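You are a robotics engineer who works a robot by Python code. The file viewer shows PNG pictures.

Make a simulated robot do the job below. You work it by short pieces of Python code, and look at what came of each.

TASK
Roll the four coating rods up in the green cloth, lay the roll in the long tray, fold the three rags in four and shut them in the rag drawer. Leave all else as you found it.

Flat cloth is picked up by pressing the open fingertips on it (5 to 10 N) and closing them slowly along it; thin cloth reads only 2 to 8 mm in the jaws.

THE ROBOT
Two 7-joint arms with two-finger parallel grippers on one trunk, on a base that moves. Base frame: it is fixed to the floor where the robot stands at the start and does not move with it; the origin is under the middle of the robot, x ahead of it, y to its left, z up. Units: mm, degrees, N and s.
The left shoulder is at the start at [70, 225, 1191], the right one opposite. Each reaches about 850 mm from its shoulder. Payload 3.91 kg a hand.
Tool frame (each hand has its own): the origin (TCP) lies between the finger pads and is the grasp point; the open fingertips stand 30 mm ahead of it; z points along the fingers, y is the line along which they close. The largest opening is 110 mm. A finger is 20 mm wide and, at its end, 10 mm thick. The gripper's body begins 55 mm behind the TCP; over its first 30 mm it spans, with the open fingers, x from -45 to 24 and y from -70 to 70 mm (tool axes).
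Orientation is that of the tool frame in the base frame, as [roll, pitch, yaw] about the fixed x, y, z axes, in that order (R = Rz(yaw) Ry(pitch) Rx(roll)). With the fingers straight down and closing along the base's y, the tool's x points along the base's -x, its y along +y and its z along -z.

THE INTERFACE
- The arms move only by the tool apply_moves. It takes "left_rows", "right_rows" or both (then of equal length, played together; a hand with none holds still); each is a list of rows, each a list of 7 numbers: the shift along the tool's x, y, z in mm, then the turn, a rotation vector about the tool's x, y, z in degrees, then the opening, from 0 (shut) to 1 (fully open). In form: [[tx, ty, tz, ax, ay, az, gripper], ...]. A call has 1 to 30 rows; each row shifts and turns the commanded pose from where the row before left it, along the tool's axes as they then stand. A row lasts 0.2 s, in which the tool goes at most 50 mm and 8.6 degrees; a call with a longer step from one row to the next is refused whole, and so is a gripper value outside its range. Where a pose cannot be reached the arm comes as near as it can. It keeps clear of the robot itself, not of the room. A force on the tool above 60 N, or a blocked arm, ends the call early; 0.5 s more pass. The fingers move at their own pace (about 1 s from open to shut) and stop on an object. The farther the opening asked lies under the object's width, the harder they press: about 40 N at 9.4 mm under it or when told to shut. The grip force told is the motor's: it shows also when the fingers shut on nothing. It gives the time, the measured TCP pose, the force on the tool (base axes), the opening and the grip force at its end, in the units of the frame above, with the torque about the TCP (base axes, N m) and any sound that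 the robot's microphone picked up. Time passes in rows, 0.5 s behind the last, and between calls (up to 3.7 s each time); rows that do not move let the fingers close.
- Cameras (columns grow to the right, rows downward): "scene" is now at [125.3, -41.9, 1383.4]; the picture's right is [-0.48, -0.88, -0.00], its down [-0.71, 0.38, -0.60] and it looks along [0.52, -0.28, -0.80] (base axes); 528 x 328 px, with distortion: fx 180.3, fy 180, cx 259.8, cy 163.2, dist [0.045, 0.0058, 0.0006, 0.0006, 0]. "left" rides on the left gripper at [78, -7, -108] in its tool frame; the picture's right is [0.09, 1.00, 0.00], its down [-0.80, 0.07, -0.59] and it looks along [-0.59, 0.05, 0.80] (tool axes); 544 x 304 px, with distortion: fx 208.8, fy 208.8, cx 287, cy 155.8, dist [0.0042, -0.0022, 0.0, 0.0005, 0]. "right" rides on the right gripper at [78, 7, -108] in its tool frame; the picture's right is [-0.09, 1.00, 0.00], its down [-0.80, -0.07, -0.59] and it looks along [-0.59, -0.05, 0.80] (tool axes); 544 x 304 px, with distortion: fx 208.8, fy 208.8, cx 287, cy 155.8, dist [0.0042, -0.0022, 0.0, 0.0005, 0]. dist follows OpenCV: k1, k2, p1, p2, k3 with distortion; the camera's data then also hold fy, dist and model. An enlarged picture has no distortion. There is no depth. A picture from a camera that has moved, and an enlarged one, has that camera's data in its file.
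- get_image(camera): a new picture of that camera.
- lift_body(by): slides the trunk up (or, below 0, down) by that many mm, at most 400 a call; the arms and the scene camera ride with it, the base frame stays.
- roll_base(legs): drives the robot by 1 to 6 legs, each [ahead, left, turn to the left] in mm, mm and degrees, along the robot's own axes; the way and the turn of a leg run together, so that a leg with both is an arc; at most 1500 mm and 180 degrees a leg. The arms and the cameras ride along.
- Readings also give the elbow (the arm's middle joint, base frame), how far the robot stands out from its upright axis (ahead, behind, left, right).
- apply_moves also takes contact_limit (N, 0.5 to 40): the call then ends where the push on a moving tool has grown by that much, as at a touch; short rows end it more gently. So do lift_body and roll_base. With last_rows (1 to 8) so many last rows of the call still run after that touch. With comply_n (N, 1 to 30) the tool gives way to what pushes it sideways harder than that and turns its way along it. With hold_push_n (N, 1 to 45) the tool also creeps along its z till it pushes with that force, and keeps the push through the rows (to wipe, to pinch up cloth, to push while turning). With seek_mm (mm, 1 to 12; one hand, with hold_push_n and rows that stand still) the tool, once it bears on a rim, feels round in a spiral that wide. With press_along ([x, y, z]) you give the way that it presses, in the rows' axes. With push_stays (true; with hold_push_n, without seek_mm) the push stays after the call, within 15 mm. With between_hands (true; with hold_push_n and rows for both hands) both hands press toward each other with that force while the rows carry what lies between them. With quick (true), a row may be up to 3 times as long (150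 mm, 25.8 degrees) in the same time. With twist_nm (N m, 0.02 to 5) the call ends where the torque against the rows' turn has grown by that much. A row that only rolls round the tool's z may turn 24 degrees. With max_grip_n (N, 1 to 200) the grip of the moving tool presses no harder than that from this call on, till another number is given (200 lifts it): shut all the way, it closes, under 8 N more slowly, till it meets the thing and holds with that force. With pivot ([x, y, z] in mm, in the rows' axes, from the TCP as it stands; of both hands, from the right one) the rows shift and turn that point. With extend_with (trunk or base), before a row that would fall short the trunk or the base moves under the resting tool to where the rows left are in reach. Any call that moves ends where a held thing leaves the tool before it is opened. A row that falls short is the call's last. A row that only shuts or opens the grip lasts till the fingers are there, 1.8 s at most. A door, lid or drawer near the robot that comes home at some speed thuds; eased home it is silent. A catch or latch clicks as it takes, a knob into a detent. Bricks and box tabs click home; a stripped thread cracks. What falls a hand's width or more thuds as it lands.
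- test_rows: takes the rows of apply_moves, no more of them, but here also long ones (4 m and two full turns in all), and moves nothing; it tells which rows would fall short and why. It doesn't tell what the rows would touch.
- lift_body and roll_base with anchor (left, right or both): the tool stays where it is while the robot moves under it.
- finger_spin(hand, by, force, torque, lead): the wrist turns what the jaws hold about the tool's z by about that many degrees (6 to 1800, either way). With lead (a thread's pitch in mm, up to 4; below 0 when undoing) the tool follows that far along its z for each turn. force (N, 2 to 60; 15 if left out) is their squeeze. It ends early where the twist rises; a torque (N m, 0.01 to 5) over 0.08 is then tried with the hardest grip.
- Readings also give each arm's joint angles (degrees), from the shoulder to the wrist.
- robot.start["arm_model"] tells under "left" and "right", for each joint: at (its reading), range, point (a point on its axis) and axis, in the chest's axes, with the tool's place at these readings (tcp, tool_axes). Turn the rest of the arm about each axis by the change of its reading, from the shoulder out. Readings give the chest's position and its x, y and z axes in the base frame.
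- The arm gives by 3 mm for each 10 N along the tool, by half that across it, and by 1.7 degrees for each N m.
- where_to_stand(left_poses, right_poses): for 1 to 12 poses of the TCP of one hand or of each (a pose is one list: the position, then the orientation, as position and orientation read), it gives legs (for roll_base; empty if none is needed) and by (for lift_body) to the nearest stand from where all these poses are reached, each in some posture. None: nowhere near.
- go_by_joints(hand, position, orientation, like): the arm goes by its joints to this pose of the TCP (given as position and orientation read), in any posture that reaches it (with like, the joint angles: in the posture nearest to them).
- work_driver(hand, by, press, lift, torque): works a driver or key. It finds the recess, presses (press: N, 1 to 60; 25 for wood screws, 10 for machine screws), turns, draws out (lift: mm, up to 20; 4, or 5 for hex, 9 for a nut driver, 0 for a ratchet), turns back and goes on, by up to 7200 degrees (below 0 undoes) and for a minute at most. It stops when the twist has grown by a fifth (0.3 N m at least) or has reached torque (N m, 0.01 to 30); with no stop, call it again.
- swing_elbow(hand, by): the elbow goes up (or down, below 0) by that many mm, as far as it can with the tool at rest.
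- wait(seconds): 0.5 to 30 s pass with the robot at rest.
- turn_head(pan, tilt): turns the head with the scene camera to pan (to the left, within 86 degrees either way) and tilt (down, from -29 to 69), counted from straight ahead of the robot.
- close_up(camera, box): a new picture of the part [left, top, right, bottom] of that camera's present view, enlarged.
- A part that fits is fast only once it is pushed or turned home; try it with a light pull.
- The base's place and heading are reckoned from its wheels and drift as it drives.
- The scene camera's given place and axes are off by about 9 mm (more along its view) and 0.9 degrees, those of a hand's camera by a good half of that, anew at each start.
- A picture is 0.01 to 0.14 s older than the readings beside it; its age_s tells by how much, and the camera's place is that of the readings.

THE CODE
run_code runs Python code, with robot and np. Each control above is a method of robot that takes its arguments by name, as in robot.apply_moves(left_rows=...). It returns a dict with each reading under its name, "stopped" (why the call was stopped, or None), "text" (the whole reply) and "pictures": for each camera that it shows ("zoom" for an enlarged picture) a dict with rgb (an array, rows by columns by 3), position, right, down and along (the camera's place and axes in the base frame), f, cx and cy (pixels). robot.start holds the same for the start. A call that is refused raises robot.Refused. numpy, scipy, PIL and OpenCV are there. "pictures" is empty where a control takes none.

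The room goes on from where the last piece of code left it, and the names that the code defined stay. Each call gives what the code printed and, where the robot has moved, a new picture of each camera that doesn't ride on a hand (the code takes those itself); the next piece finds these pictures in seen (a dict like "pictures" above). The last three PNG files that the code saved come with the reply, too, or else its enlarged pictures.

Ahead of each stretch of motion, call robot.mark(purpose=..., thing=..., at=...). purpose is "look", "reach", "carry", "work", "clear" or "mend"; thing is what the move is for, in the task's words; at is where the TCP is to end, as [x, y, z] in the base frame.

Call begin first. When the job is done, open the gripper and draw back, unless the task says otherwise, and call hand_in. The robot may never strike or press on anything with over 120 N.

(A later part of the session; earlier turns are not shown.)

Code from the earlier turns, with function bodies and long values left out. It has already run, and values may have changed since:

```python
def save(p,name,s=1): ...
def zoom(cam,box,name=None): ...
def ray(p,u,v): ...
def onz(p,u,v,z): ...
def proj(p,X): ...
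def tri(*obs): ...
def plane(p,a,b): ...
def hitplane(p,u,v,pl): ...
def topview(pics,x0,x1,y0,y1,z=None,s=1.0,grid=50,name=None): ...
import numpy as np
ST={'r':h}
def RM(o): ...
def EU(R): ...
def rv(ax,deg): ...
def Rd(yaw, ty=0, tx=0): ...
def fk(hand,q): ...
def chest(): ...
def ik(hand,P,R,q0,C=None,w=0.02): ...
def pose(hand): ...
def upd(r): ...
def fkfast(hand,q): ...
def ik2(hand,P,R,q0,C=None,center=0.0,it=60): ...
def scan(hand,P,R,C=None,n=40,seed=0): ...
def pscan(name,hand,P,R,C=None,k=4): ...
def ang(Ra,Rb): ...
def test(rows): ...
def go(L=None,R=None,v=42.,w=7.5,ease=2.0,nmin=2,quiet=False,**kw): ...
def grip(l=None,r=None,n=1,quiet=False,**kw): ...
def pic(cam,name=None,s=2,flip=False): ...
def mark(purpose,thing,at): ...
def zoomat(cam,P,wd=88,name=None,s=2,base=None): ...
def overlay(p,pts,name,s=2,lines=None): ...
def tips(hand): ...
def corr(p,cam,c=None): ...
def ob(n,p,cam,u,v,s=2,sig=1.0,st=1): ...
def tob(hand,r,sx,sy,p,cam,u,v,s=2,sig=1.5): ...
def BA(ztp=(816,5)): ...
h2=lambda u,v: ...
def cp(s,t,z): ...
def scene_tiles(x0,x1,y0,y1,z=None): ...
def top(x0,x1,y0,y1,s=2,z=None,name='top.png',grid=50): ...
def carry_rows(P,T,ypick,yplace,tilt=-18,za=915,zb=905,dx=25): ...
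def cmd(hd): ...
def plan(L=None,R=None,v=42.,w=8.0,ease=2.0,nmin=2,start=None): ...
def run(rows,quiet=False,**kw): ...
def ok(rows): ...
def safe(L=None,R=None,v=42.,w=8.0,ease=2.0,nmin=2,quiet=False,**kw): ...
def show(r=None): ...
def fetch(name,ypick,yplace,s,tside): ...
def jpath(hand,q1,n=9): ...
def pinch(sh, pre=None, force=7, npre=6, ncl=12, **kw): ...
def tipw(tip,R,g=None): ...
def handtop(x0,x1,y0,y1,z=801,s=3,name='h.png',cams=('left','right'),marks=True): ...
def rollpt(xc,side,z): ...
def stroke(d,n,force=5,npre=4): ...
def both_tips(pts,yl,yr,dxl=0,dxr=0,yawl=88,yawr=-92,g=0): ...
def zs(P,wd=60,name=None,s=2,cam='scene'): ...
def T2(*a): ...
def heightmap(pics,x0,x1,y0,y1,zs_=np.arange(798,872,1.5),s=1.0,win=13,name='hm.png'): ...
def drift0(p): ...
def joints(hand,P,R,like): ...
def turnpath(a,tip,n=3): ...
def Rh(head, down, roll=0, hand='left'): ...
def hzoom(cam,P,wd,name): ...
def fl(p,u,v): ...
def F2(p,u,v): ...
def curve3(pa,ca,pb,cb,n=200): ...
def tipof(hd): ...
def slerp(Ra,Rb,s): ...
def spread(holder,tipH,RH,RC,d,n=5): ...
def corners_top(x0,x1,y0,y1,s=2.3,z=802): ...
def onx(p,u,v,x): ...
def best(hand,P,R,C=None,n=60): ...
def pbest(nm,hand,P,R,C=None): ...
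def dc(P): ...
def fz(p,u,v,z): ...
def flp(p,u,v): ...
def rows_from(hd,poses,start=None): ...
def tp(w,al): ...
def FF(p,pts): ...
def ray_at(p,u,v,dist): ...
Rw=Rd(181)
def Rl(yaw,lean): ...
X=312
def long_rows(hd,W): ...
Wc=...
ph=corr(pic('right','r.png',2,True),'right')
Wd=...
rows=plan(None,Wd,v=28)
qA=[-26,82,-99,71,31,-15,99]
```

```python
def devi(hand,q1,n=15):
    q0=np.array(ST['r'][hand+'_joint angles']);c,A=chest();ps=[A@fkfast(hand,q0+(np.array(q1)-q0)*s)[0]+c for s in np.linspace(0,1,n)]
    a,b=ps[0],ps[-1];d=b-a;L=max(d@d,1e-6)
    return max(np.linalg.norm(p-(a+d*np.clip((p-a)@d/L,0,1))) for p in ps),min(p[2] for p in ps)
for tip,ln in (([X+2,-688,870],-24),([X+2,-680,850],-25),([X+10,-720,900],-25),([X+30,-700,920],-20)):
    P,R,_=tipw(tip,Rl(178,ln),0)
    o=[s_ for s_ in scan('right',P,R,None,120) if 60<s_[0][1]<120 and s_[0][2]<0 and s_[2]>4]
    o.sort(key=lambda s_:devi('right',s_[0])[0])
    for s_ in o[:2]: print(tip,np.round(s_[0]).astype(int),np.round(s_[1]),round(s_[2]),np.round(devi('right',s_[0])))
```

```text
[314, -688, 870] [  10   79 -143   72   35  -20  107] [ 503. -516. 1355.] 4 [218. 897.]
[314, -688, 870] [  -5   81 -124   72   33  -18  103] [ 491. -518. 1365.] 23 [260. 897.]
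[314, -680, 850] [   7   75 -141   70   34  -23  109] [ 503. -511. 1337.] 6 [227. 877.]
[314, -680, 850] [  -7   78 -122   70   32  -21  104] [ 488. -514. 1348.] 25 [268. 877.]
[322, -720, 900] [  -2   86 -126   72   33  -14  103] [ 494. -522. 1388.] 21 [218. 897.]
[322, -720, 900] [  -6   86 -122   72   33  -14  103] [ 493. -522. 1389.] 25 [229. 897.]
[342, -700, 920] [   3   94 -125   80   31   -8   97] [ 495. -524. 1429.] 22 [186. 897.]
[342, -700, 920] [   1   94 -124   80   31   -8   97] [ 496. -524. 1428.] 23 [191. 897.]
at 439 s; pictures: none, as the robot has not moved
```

```python
mark('mend','pink rag',tipw([342,-700,920],Rl(178,-20))[0])
P,R,_=tipw([342,-700,920],Rl(178,-20),0)
joints('right',P,R,[3,94,-125,80,31,-8,97]);show()
Wd=[tipw([X+8,-690,875],Rl(178,-24),0),tipw([X,-660,842],Rl(178,-25),0),tipw([X,-590,826],Rl(178,-25),0),tipw([X,-535,795],Rl(178,-25),0),tipw([X,-498,740],Rl(178,-25),0),tipw([X,-472,700],Rl(178,-25),0),tipw([X,-445,686],Rl(178,-25),0)]
rows=plan(None,Wd,v=28);print(len(rows['right_rows']),robot.test_rows(**rows)['text'])
ph=corr(pic('right','r.png',2,True),'right')
```

```text
l [904.7, 273.1, 926.2] [-179.9, 0.2, 10.3] F [0.3, 0.0, 0.3] w 45.6 g 0.1 q [68, 46, -103, 81, -59, -10, -46]
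r [342.1, -690.3, 948.8] [-160.0, -0.1, 177.9] F [1.2, 0.4, -2.0] w 3.2 g 15.0 q [0, 94, -123, 80, 32, -8, 98]
t 443.6 base [439.2, -1.0, -0.2] chest z 1425.8 []
16 every row is in reach
at 444 s; pictures: scene, r.png
```

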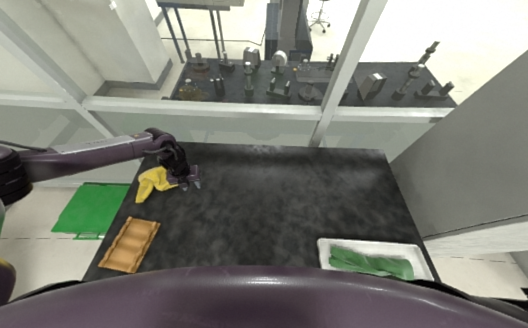

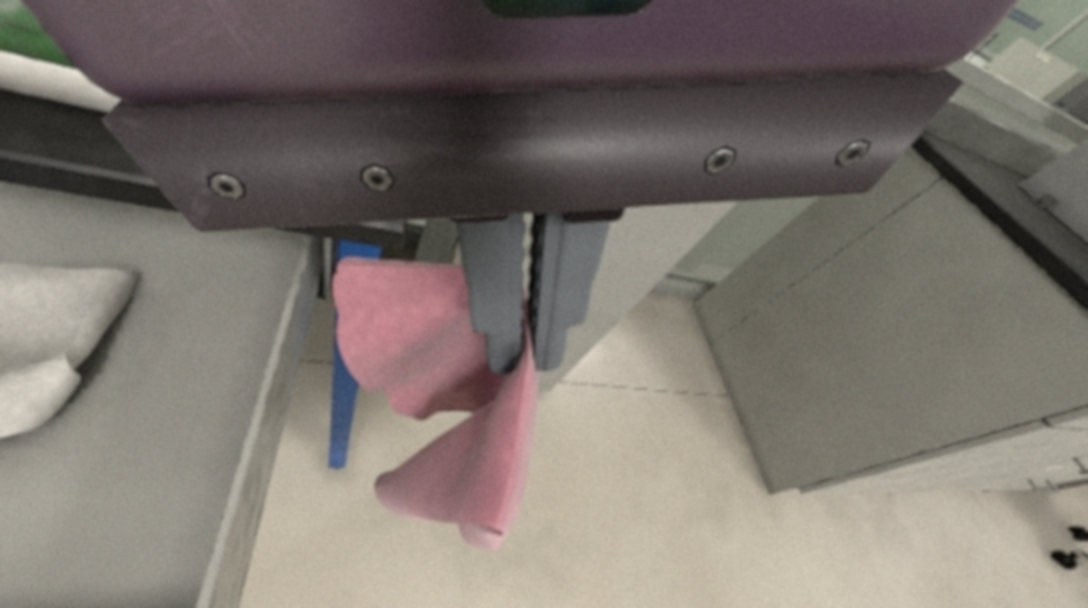

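```python
mark('carry','pink rag',[312,-432,713])
safe(None,Wd[:5],v=30)
ph=corr(pic('right','r.png',2,True),'right')
```

```text
l [904.7, 273.6, 926.1] [-179.9, 0.2, 10.3] F [0.3, -0.2, 0.3] w 45.6 g 0.1 q [68, 46, -103, 81, -59, -10, -46]
r [313.0, -485.3, 766.2] [-155.0, 0.0, 178.0] F [0.9, 0.5, -2.4] w 3.2 g 14.5 q [-9, 57, -115, 72, 27, -42, 100]
t 447.3 base [439.2, -1.0, -0.2] chest z 1425.8 []
at 447 s; pictures: scene, r.png
```

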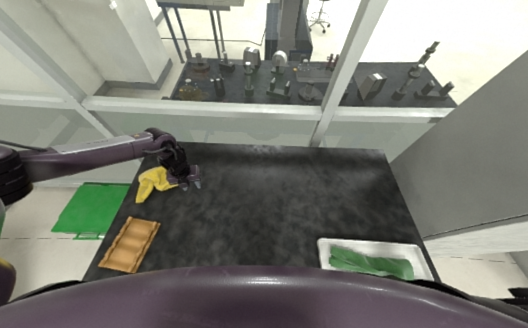

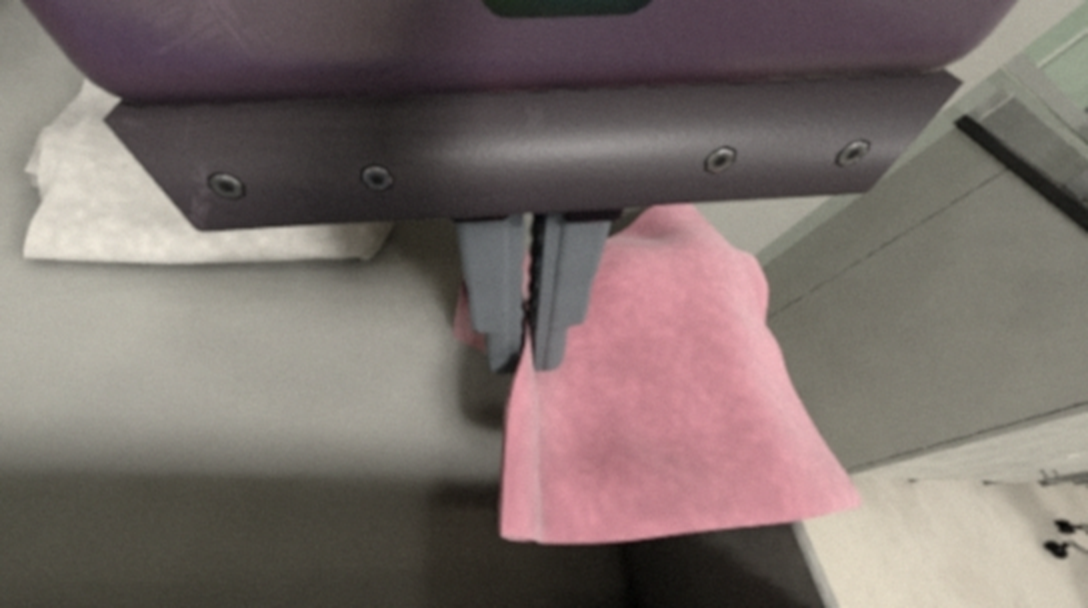

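```python
safe(None,[tipw([X-3,-496,712],Rl(178,-25),0),tipw([X-6,-490,686],Rl(178,-25),0)],v=16)
ph=corr(pic('right','r.png',2,True),'right')
```

```text
l [904.8, 273.9, 926.0] [-179.9, 0.2, 10.3] F [0.3, 0.1, 0.3] w 45.6 g 0.1 q [68, 46, -103, 81, -59, -10, -46]
r [306.2, -477.2, 713.1] [-155.0, 0.0, 178.0] F [3.4, -0.7, -1.1] w 3.2 g 14.6 q [-11, 46, -113, 55, 21, -38, 106]
t 449.0 base [439.2, -1.0, -0.2] chest z 1424.2 []
at 449 s; pictures: scene, r.png
```

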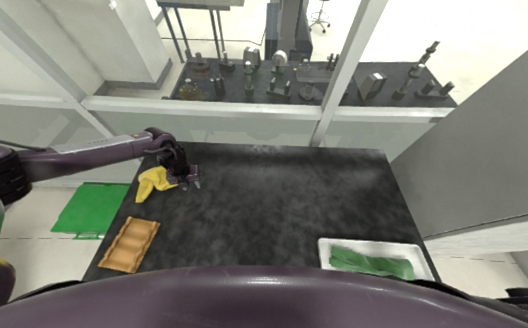

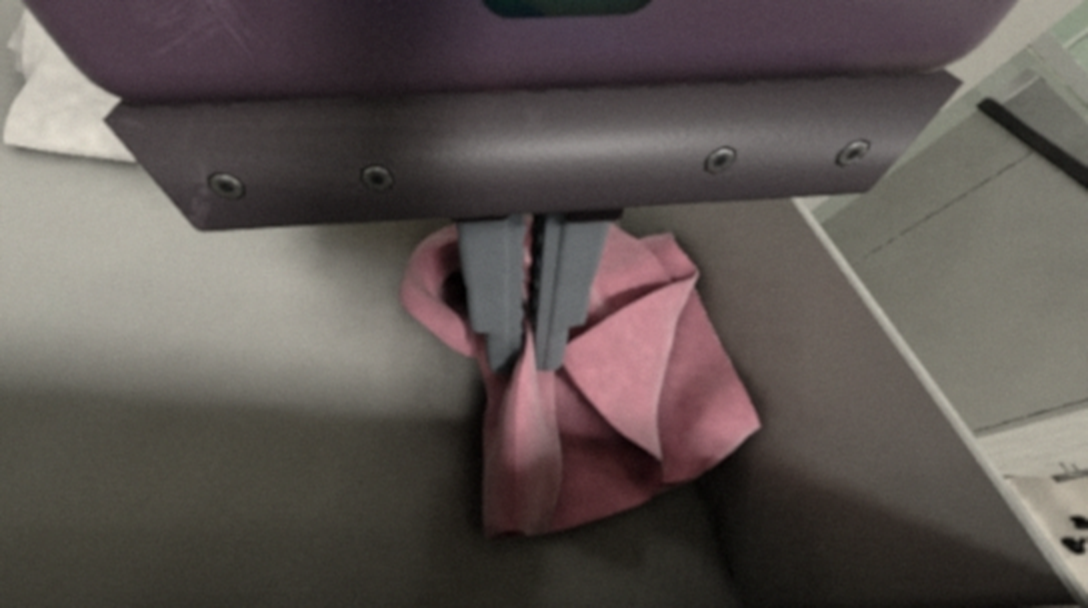

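```python
t=tipof('right');zr=hzoom('right',t+[0,-15,-5],290,'r.png')
```

```text
at 449 s; pictures: r.png
```

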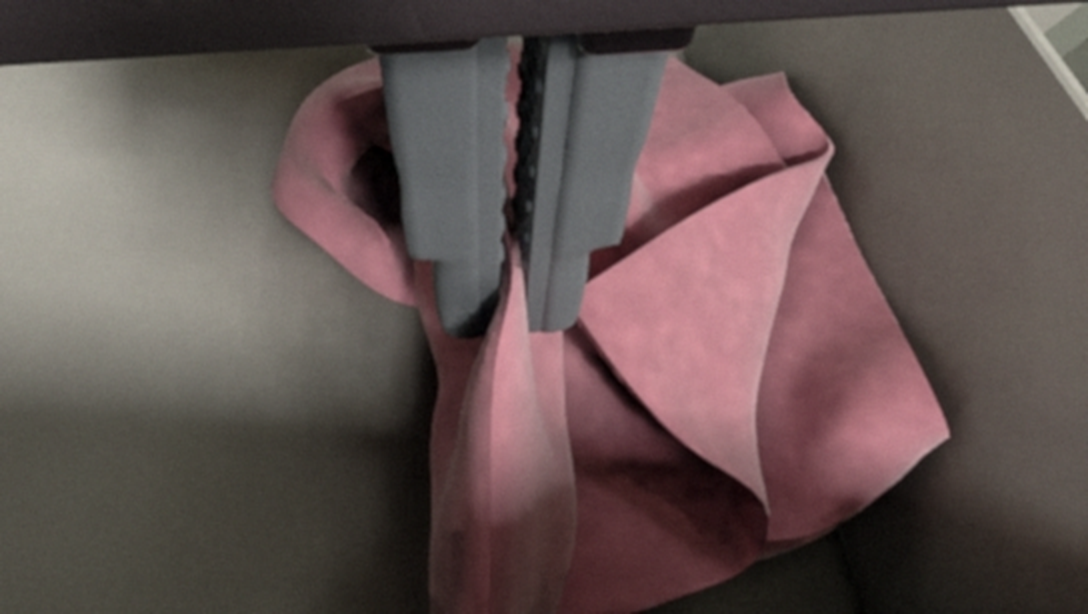

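```python
X=310
Wa=[tipw([X,-500,770],Rl(178,-22),0),tipw([X,-560,865],Rl(178,-20),0),tipw([X+4,-640,905],Rl(178,-20),0),tipw([X+6,-688,895],Rl(178,-22),0)]
Wb=[tipw([X+4,-682,860],Rl(178,-24),0),tipw([X,-650,836],Rl(178,-25),0),tipw([X,-590,822],Rl(178,-25),0),tipw([X,-530,798],Rl(178,-25),0),tipw([X,-462,770],Rl(178,-25),0),tipw([X,-400,738],Rl(178,-22),0)]
We=[tipw([X,-345,712],Rl(178,-12),0),tipw([X,-300,694],Rl(178,-4),0),tipw([X,-268,684],Rl(178,-2),0)]
rows=plan(None,Wa+Wb+We,v=44);print(len(rows['right_rows']),robot.test_rows(**rows)['text'])
for w in We: pbest(str(w[0]),'right',w[0],w[1])
```

```text
21 every row is in reach
[ 310.2 -338.8  741.3] ([-17, 49, -103, 75, 31, -39, 87], [442.0, -437.0, 1224.0], 44)
[ 310.1 -297.9  723.9] ([-17, 45, -103, 72, 29, -31, 88], [439.0, -423.0, 1212.0], 44)
[ 310. -267.  714.] ([-17, 42, -102, 70, 29, -30, 87], [435.0, -408.0, 1200.0], 45)
at 449 s; pictures: scene
```

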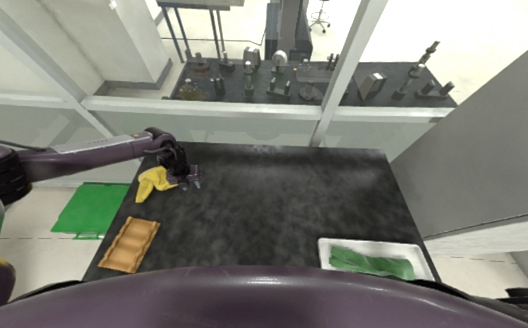

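```python
print('plate foot',fz(ph,20,395,660),fz(ph,440,420,660),'white near edge',fz(ph,8,145,668),fz(ph,130,160,668))
X=301
Wa=[tipw([X+3,-500,770],Rl(178,-22),0),tipw([X+4,-560,865],Rl(178,-20),0),tipw([X+6,-640,905],Rl(178,-20),0),tipw([X+8,-688,895],Rl(178,-22),0),tipw([X+5,-684,865],Rl(178,-24),0)]
mark('mend','pink rag',[305,-267,714])
safe(None,Wa,v=42)
ph=corr(pic('right','r.png',2,True),'right')
```

```text
plate foot [ 289.2 -356.4  660. ] [ 287.  -466.6  660. ] white near edge [ 367.9 -323.8  668. ] [ 373.7 -352.6  668. ]
l [904.7, 273.5, 926.2] [-179.9, 0.2, 10.3] F [0.3, 0.9, 1.2] w 45.6 g 0.0 q [68, 46, -103, 81, -59, -10, -46]
r [306.8, -671.6, 891.1] [-156.0, 0.0, 178.1] F [1.3, 0.9, -1.4] w 3.2 g 14.5 q [-10, 80, -121, 71, 35, -19, 103]
t 451.7 base [439.2, -1.0, -0.2] chest z 1423.7 []
at 452 s; pictures: scene, r.png
```

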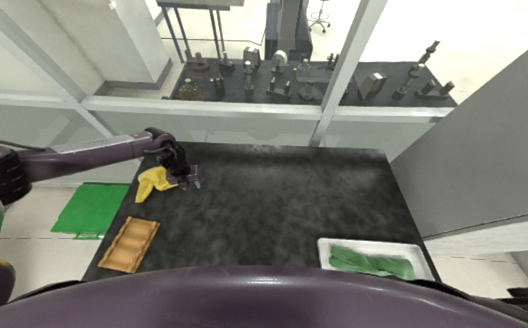

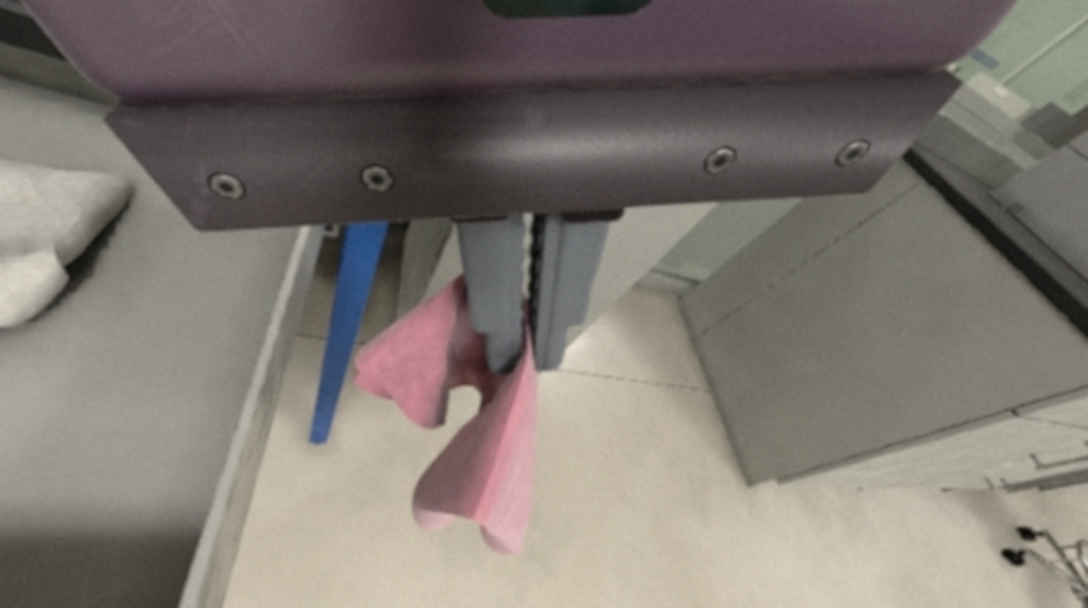

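```python
Wb=[tipw([X+1,-650,836],Rl(178,-25),0),tipw([X,-590,822],Rl(178,-25),0),tipw([X,-530,798],Rl(178,-25),0),tipw([X,-462,770],Rl(178,-25),0),tipw([X+1,-400,738],Rl(178,-22),0)]
mark('carry','pink rag',[305,-267,714])
safe(None,Wb,v=32)
ph=corr(pic('right','r.png',2,True),'right')
```

```text
l [904.6, 273.9, 926.1] [-179.9, 0.2, 10.3] F [0.2, 0.7, 1.3] w 45.6 g 0.1 q [68, 46, -103, 81, -59, -10, -46]
r [302.6, -388.1, 765.6] [-158.0, -0.2, 178.3] F [1.0, 0.6, -1.8] w 3.2 g 15.1 q [-10, 51, -115, 78, 32, -50, 93]
t 454.7 base [439.2, -1.0, -0.2] chest z 1424.6 []
at 455 s; pictures: scene, r.png
```

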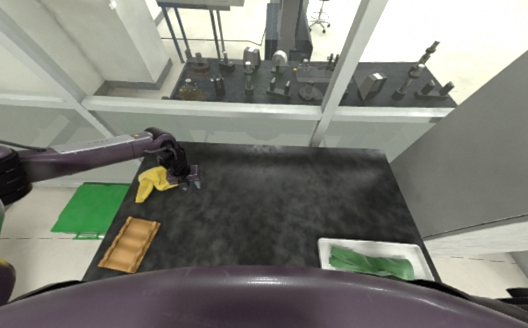

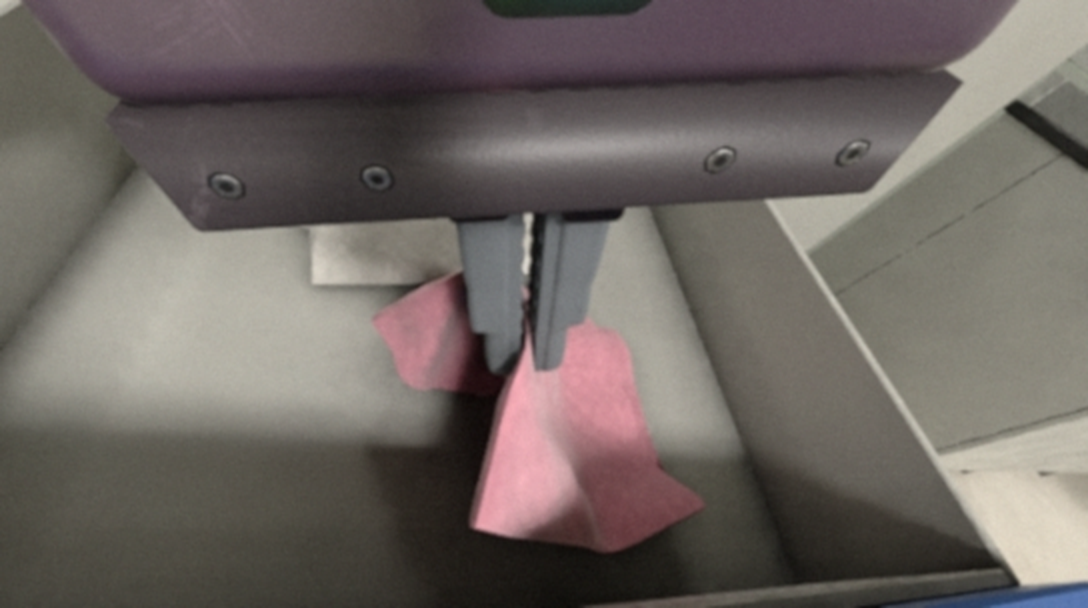

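```python
safe(None,[tipw([X,-385,712],Rl(178,-20),0),tipw([X-1,-362,692],Rl(178,-17),0),tipw([X,-335,684],Rl(178,-12),0)],v=18)
ph=corr(pic('right','r.png',2,True),'right')
```

```text
l [904.7, 274.1, 926.0] [-179.9, 0.2, 10.3] F [0.3, 0.8, 1.3] w 45.6 g 0.0 q [68, 46, -103, 81, -59, -10, -46]
r [300.9, -328.6, 713.5] [-168.0, 0.1, 177.8] F [-0.1, -0.7, -1.7] w 3.2 g 15.1 q [-11, 42, -114, 66, 28, -40, 98]
t 456.9 base [439.2, -1.0, -0.2] chest z 1424.5 []
at 457 s; pictures: scene, r.png
```

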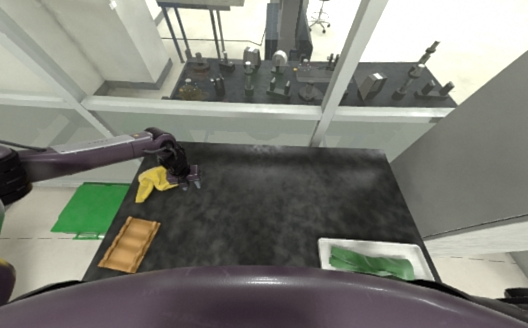

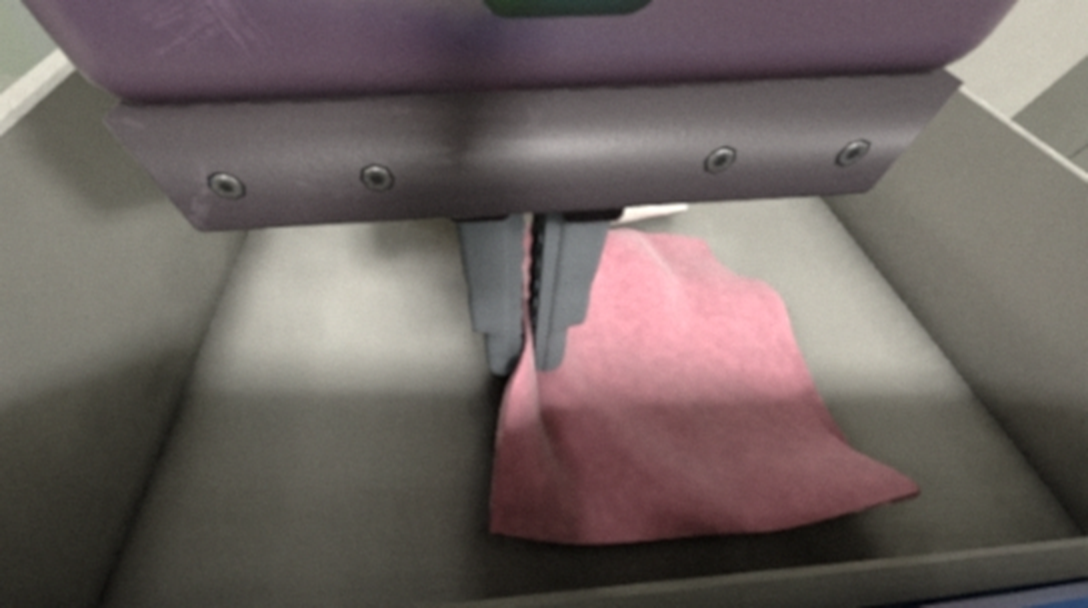

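```python
zr=hzoom('right',[330,-410,668],260,'r.png')
topview([ph],210,420,-520,-280,667,3,20,'top.png')
for uv in [(918,490),(840,440),(780,290),(706,238),(635,230),(492,532)]: print(uv,fz(ph,*uv,665),fz(ph,*uv,680))
```

```text
(918, 490) [ 242.7 -500.5  665. ] [ 241.1 -479.5  680. ]
(840, 440) [ 264.8 -475.7  665. ] [ 260.9 -457.2  680. ]
(780, 290) [ 346.7 -494.3  665. ] [ 334.5 -473.9  680. ]
(706, 238) [ 384.4 -463.8  665. ] [ 368.4 -446.6  680. ]
(635, 230) [ 387.1 -418.1  665. ] [ 370.8 -405.5  680. ]
(492, 532) [ 245.1 -321.4  665. ] [ 243.2 -318.6  680. ]
at 457 s; pictures: r.png, top.png
```

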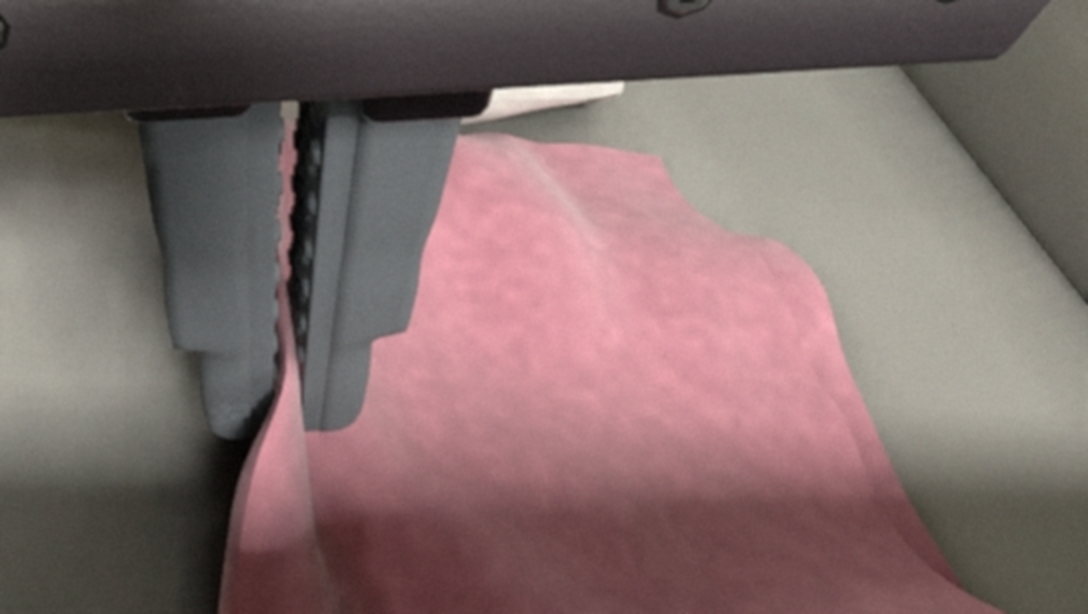

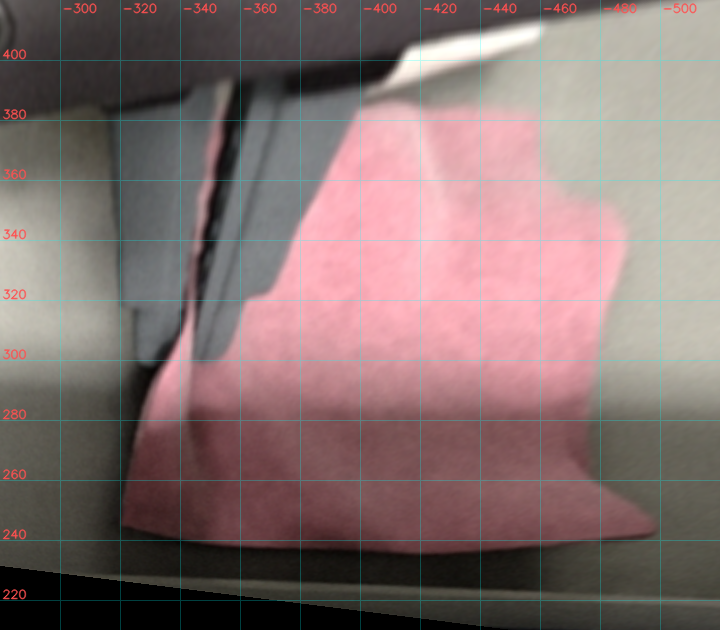

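```python
safe(None,[tipw([X,-300,684],Rl(178,-3),0),tipw([X+1,-266,680],Rl(178,0),0)],v=20,quiet=True)
ph0=corr(pic('right','r0.png',2,True),'right')
mark('clear','pink rag',[320,-340,880])
grip(r=34,n=1,quiet=True)
safe(None,[tipw([X+1,-264,720],Rl(178,0),34),tipw([X+8,-295,790],Rl(178,0),34),tipw([X+20,-335,835],Rl(178,0),34)],v=36)
ph=corr(pic('right','r.png',2,True),'right');zr=hzoom('right',[320,-330,668],300,'z.png')
```

```text
l [904.6, 273.8, 926.0] [-179.9, 0.2, 10.3] F [0.4, 1.3, 1.5] w 45.6 g 0.1 q [68, 46, -103, 81, -59, -10, -46]
r [321.2, -335.3, 865.8] [-179.9, 0.1, 178.0] F [-0.4, 0.4, -2.0] w 34.2 g 0.1 q [-8, 70, -121, 104, 44, -30, 79]
t 461.0 base [439.2, -1.0, -0.2] chest z 1425.2 []
at 461 s; pictures: scene, r0.png, r.png, z.png
```

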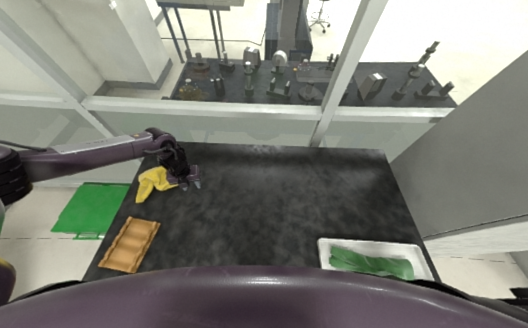

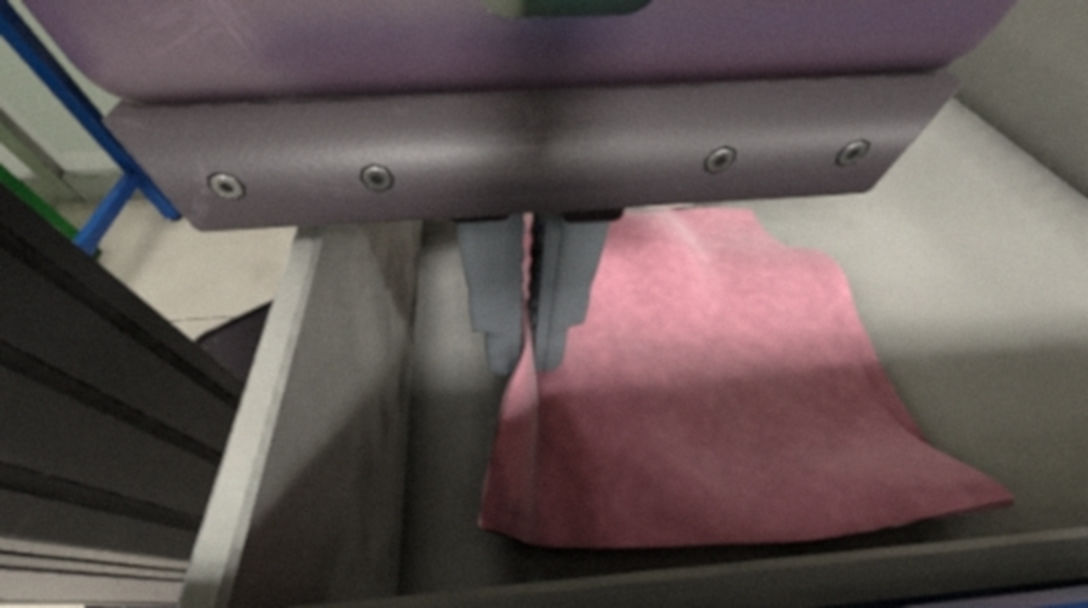

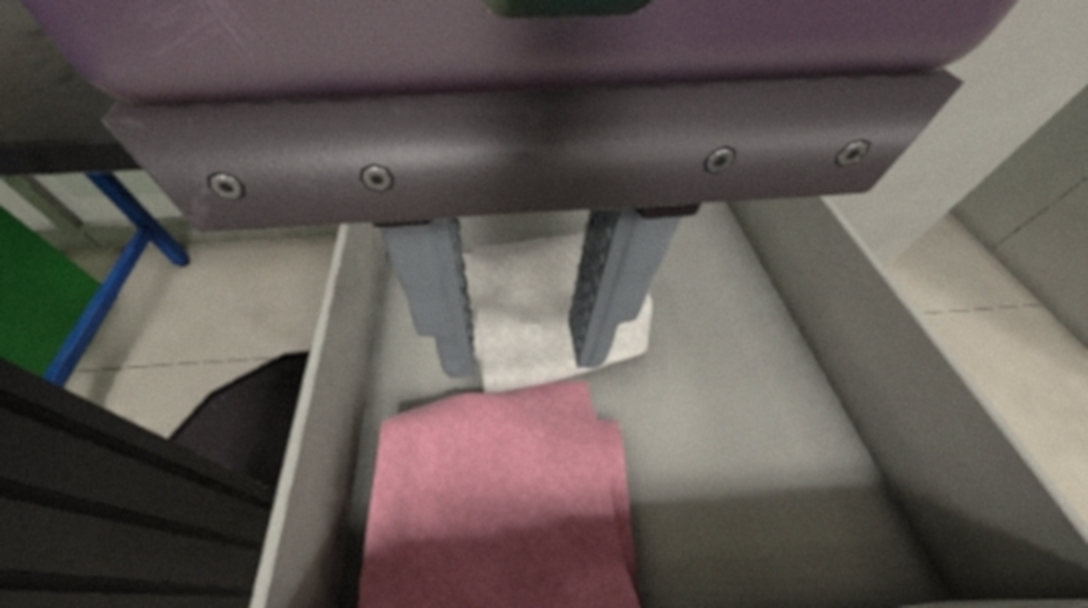

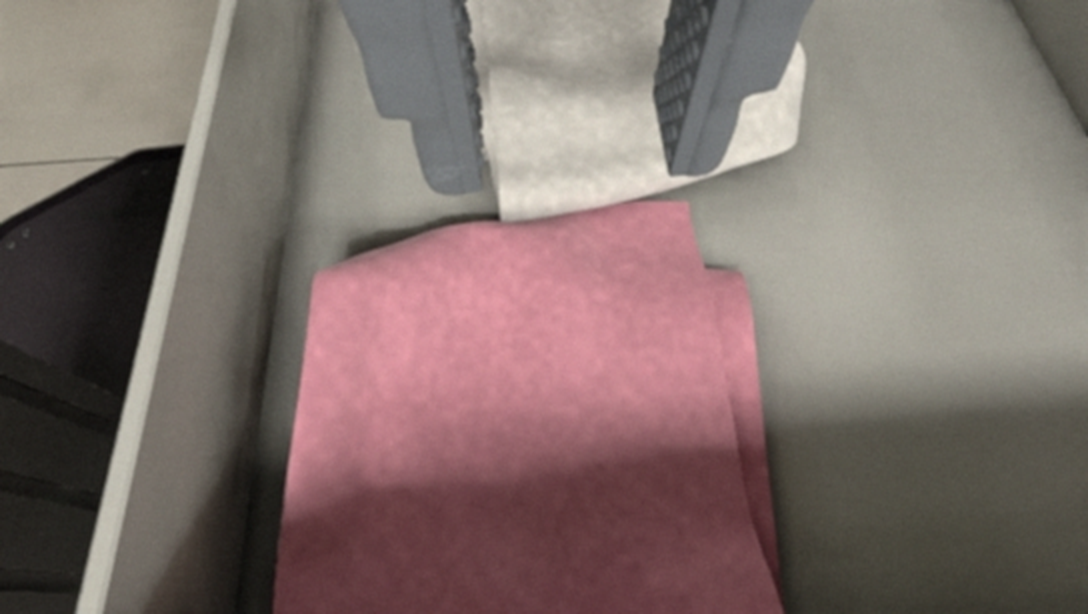

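```python
topview([ph],230,430,-440,-210,670,3,20,'top.png')
z2=hzoom('right',[365,-330,668],170,'z.png');ST['pink1']=[zr,z2,ph]
```

```text
at 461 s; pictures: top.png, z.png
```

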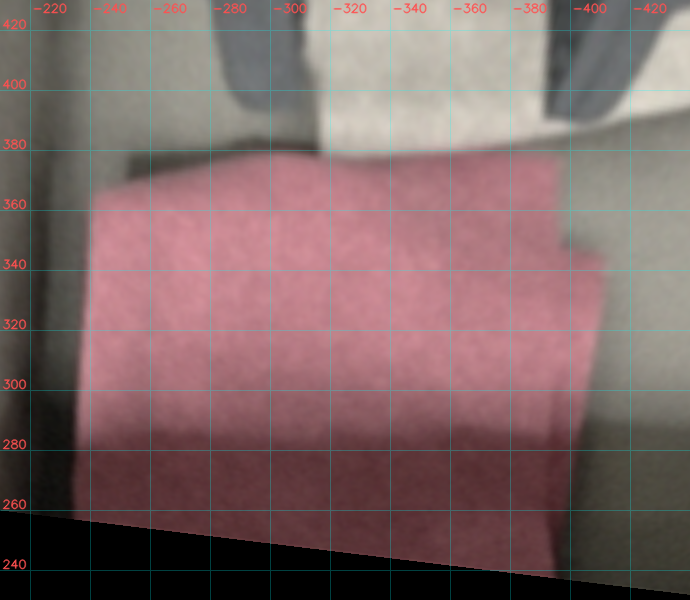

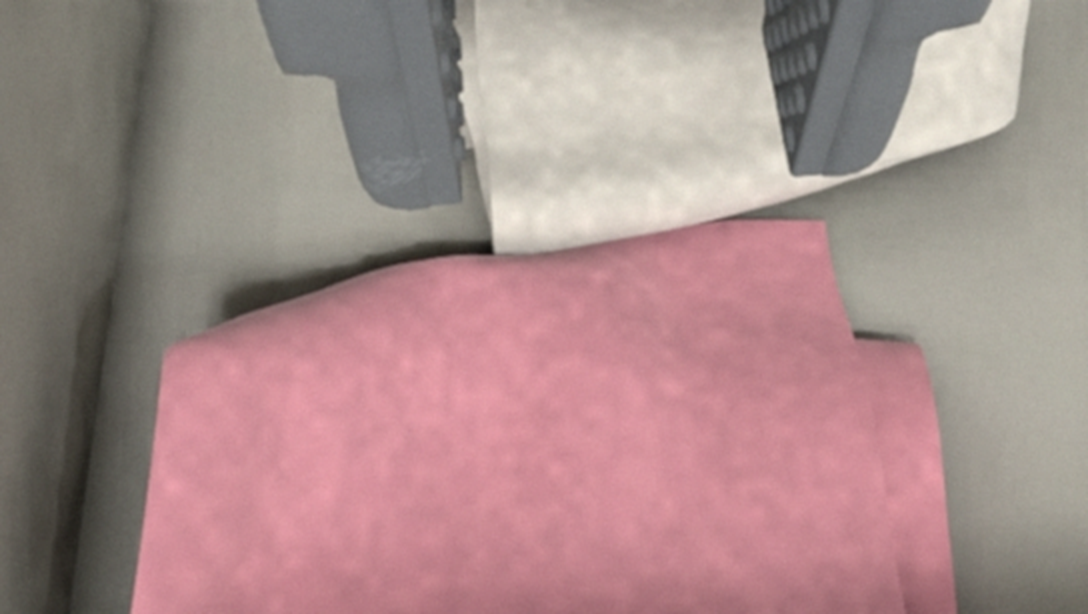

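```python
b=zs([975,480,815],84,'z.png');pl=corr(pic('left','l.png',2,True),'left');zl=hzoom('left',[960,450,815],260,'l2.png')
```

```text
at 461 s; pictures: z.png, l.png, l2.png
```

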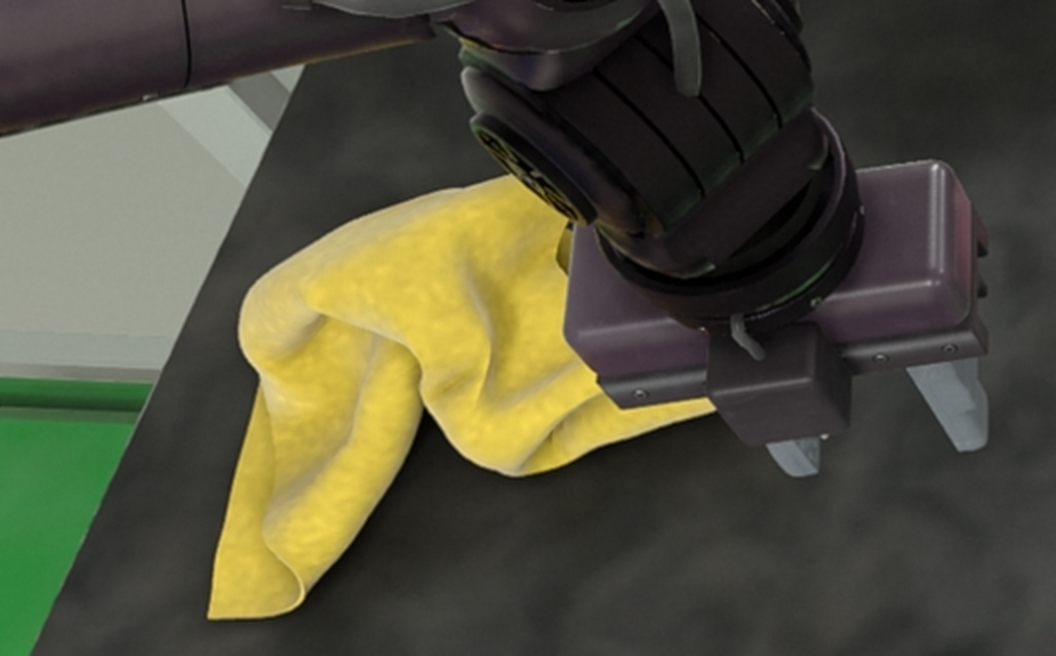

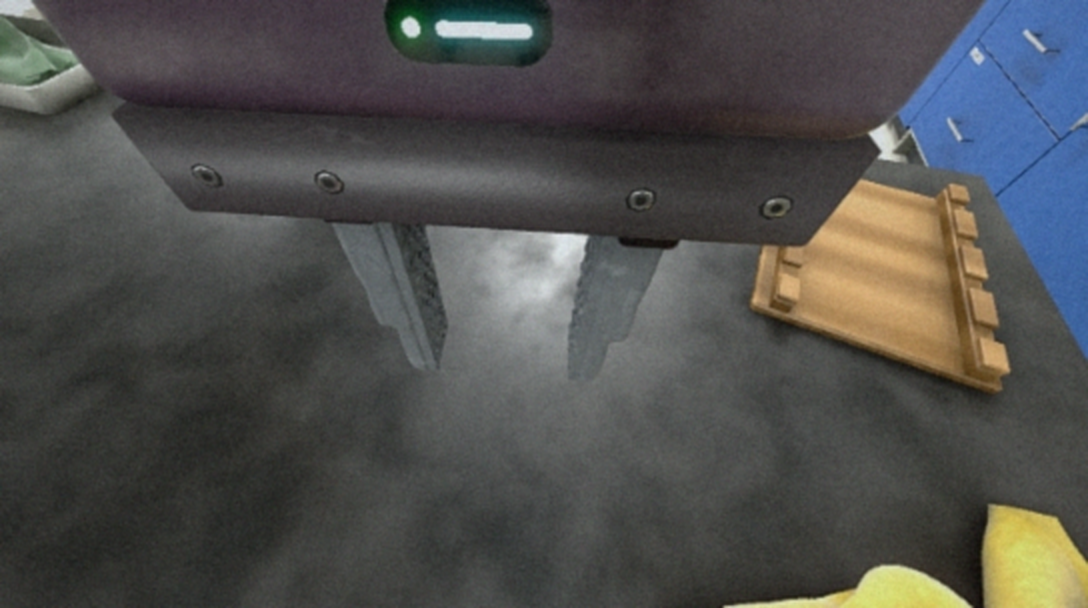

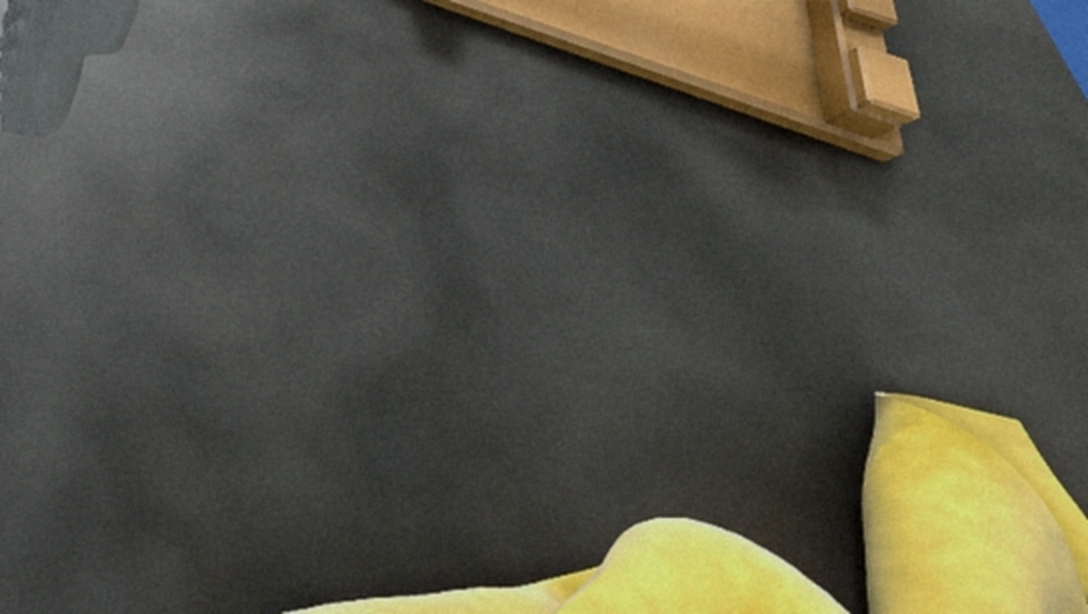

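```python
mark('reach','yellow rag',[895,545,833])
WL=[(np.array([895,340,935.]),Rd(28),40),(np.array([880,430,935.]),Rd(52),34),(np.array([872,510,915.]),Rd(75),32),(np.array([872,548,885.]),Rd(88),32)]
WR=[(np.array([440,-275,890.]),Rd(190),30),(np.array([590,-165,915.]),Rd(208),28),(np.array([720,-110,950.]),Rd(228),26),(np.array([790,-80,975.]),Rd(245),25)]
rows=plan(WL,WR,v=46,w=8.3);print(len(rows['left_rows']),robot.test_rows(**rows)['text'])
```

```text
15 every row is in reach
at 461 s; pictures: scene
```

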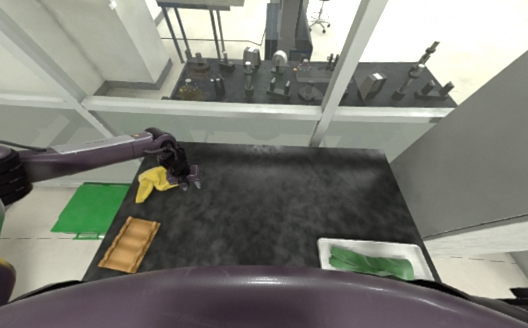

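```python
run(rows)
b=zs([930,520,810],70,'z.png');zl=hzoom('left',[900,535,805],200,'l2.png');pl=corr(pic('left','l.png',2,True),'left')
```

```text
l [871.9, 548.5, 885.4] [180.0, 0.2, 87.9] F [0.7, 0.5, 1.0] w 33.6 g 0.1 q [55, 58, -93, 49, -52, 7, -9]
r [789.6, -79.6, 975.6] [179.8, 0.1, -114.9] F [1.2, 0.6, -2.1] w 25.3 g 0.1 q [67, 30, -100, 106, -74, -25, 99]
t 464.4 base [439.2, -1.0, -0.2] chest z 1423.9 []
at 464 s; pictures: scene, z.png, l2.png, l.png
```

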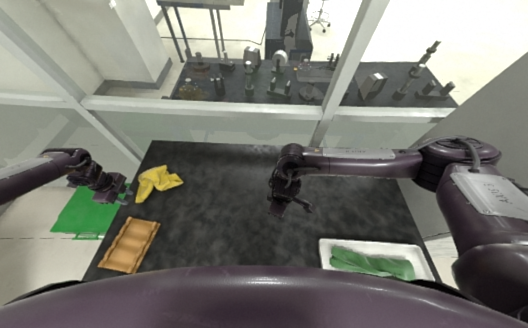

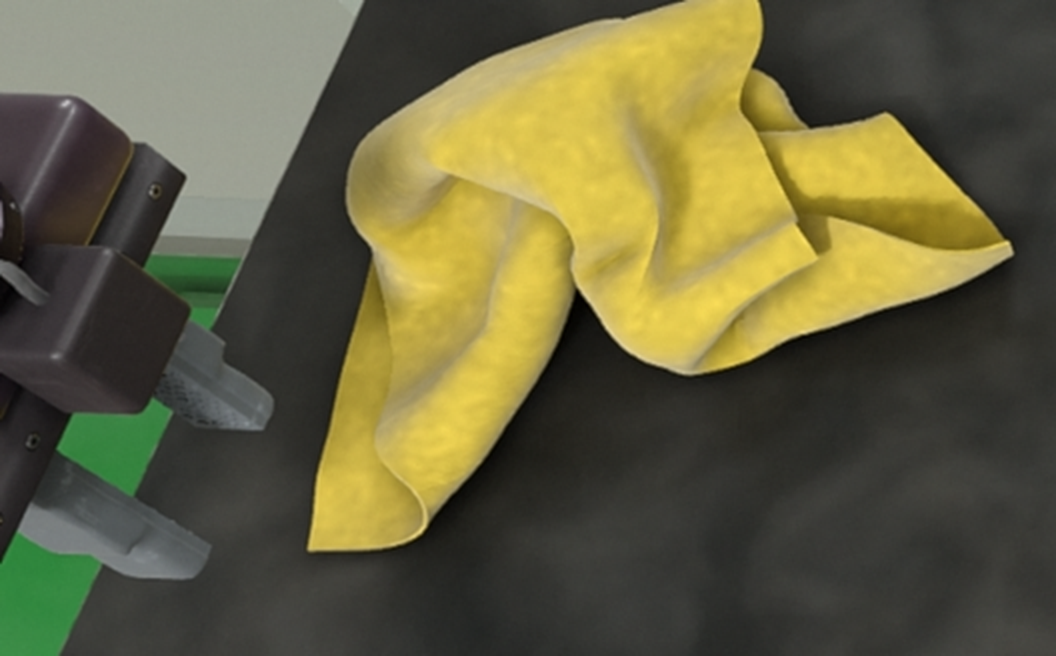

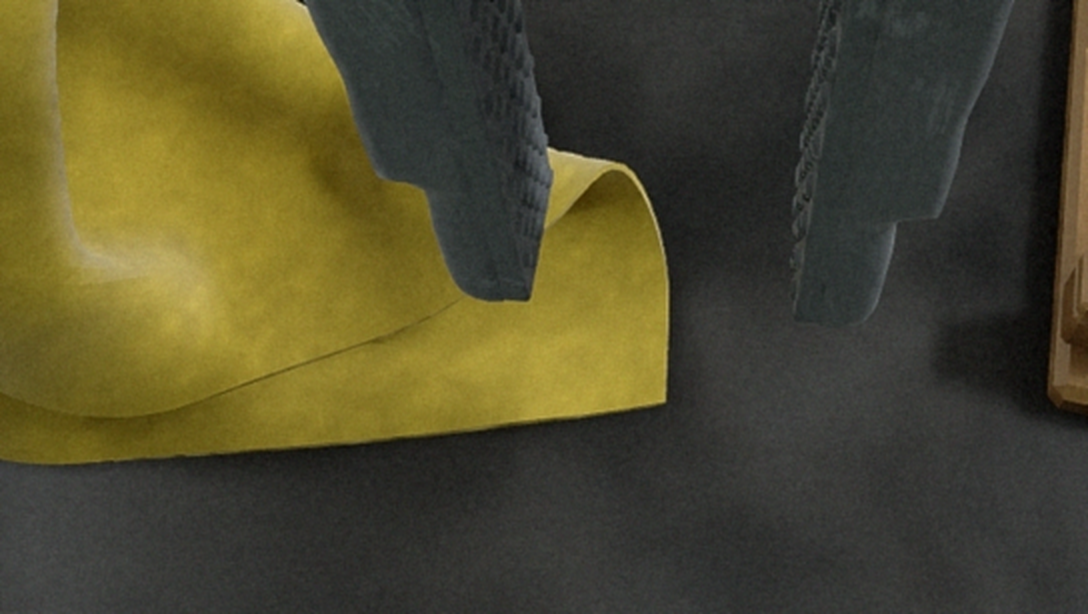

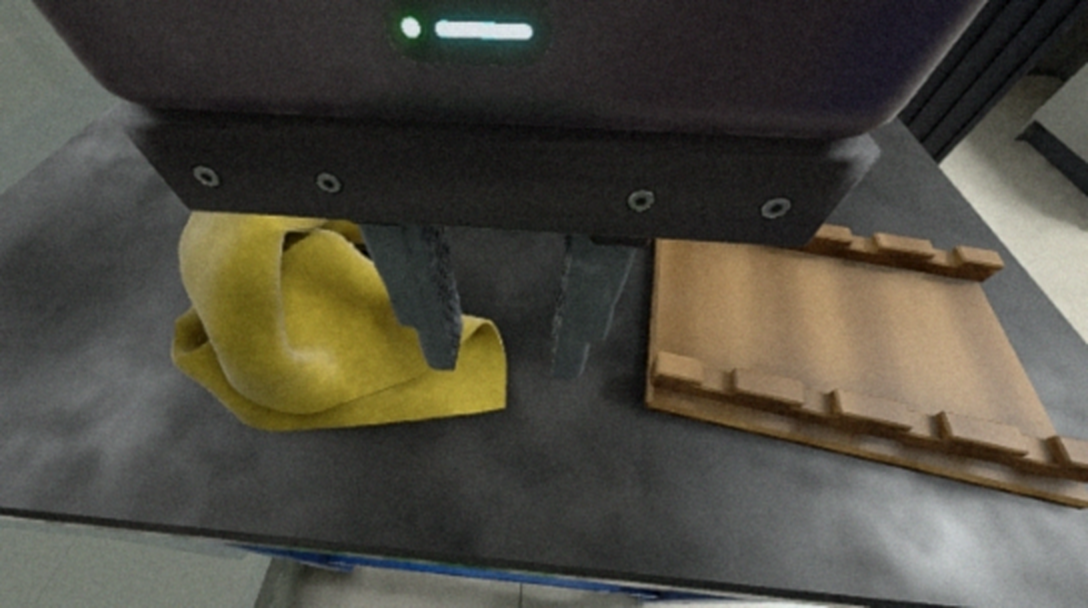

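```python
Y1=T2((b,308,550),F2(zl,666,403));print(Y1)
u_s=[(425,515),(412,488),(392,470),(377,445),(380,420),(392,385),(390,340),(380,280)]
u_l=[(622,165),(600,175),(550,228),(500,275),(465,297),(385,338),(300,362),(215,395),(120,416)]
c=curve3(b,u_s,zl,FF(zl,u_l))
for uv in [(668,300),(660,230),(500,428),(300,446),(50,463)]: print(uv,fz(zl,*uv,801.5))
topview([zl],850,980,480,580,802,5,10,'top.png')
```

```text
(array([872.8, 549.1, 801.7]), [0.0, 0.0])
(425, 515) (array([881.1, 509.2, 815.1]), [2.2, 2.2]) [465. 448.]
(412, 488) (array([885.5, 513. , 819.8]), [0.0, 0.0]) [480.  441.2]
(392, 470) (array([891. , 520.6, 820.2]), [0.0, 0.0]) [515.4 407.9]
(377, 445) (array([900.5, 530.5, 816.3]), [0.0, 0.0]) [573.7 350.5]
(380, 420) (array([910.6, 535.8, 811.2]), [0.1, 0.1]) [630.  311.9]
(392, 385) (array([925.3, 540.9, 804.2]), [0.0, 0.0]) [711.  272.5]
(390, 340) (array([940.6, 546.8, 804.1]), [0.0, 0.0]) [803.2 244.7]
(380, 280) (array([960.6, 555.9, 805.8]), [0.1, 0.1]) [936.4 203.8]
(668, 300) [873.6 529.  801.5]
(660, 230) [876.1 514.2 801.5]
(500, 428) [901.3 554.8 801.5]
(300, 446) [935.1 559.6 801.5]
(50, 463) [976.8 564.5 801.5]
at 464 s; pictures: top.png
```

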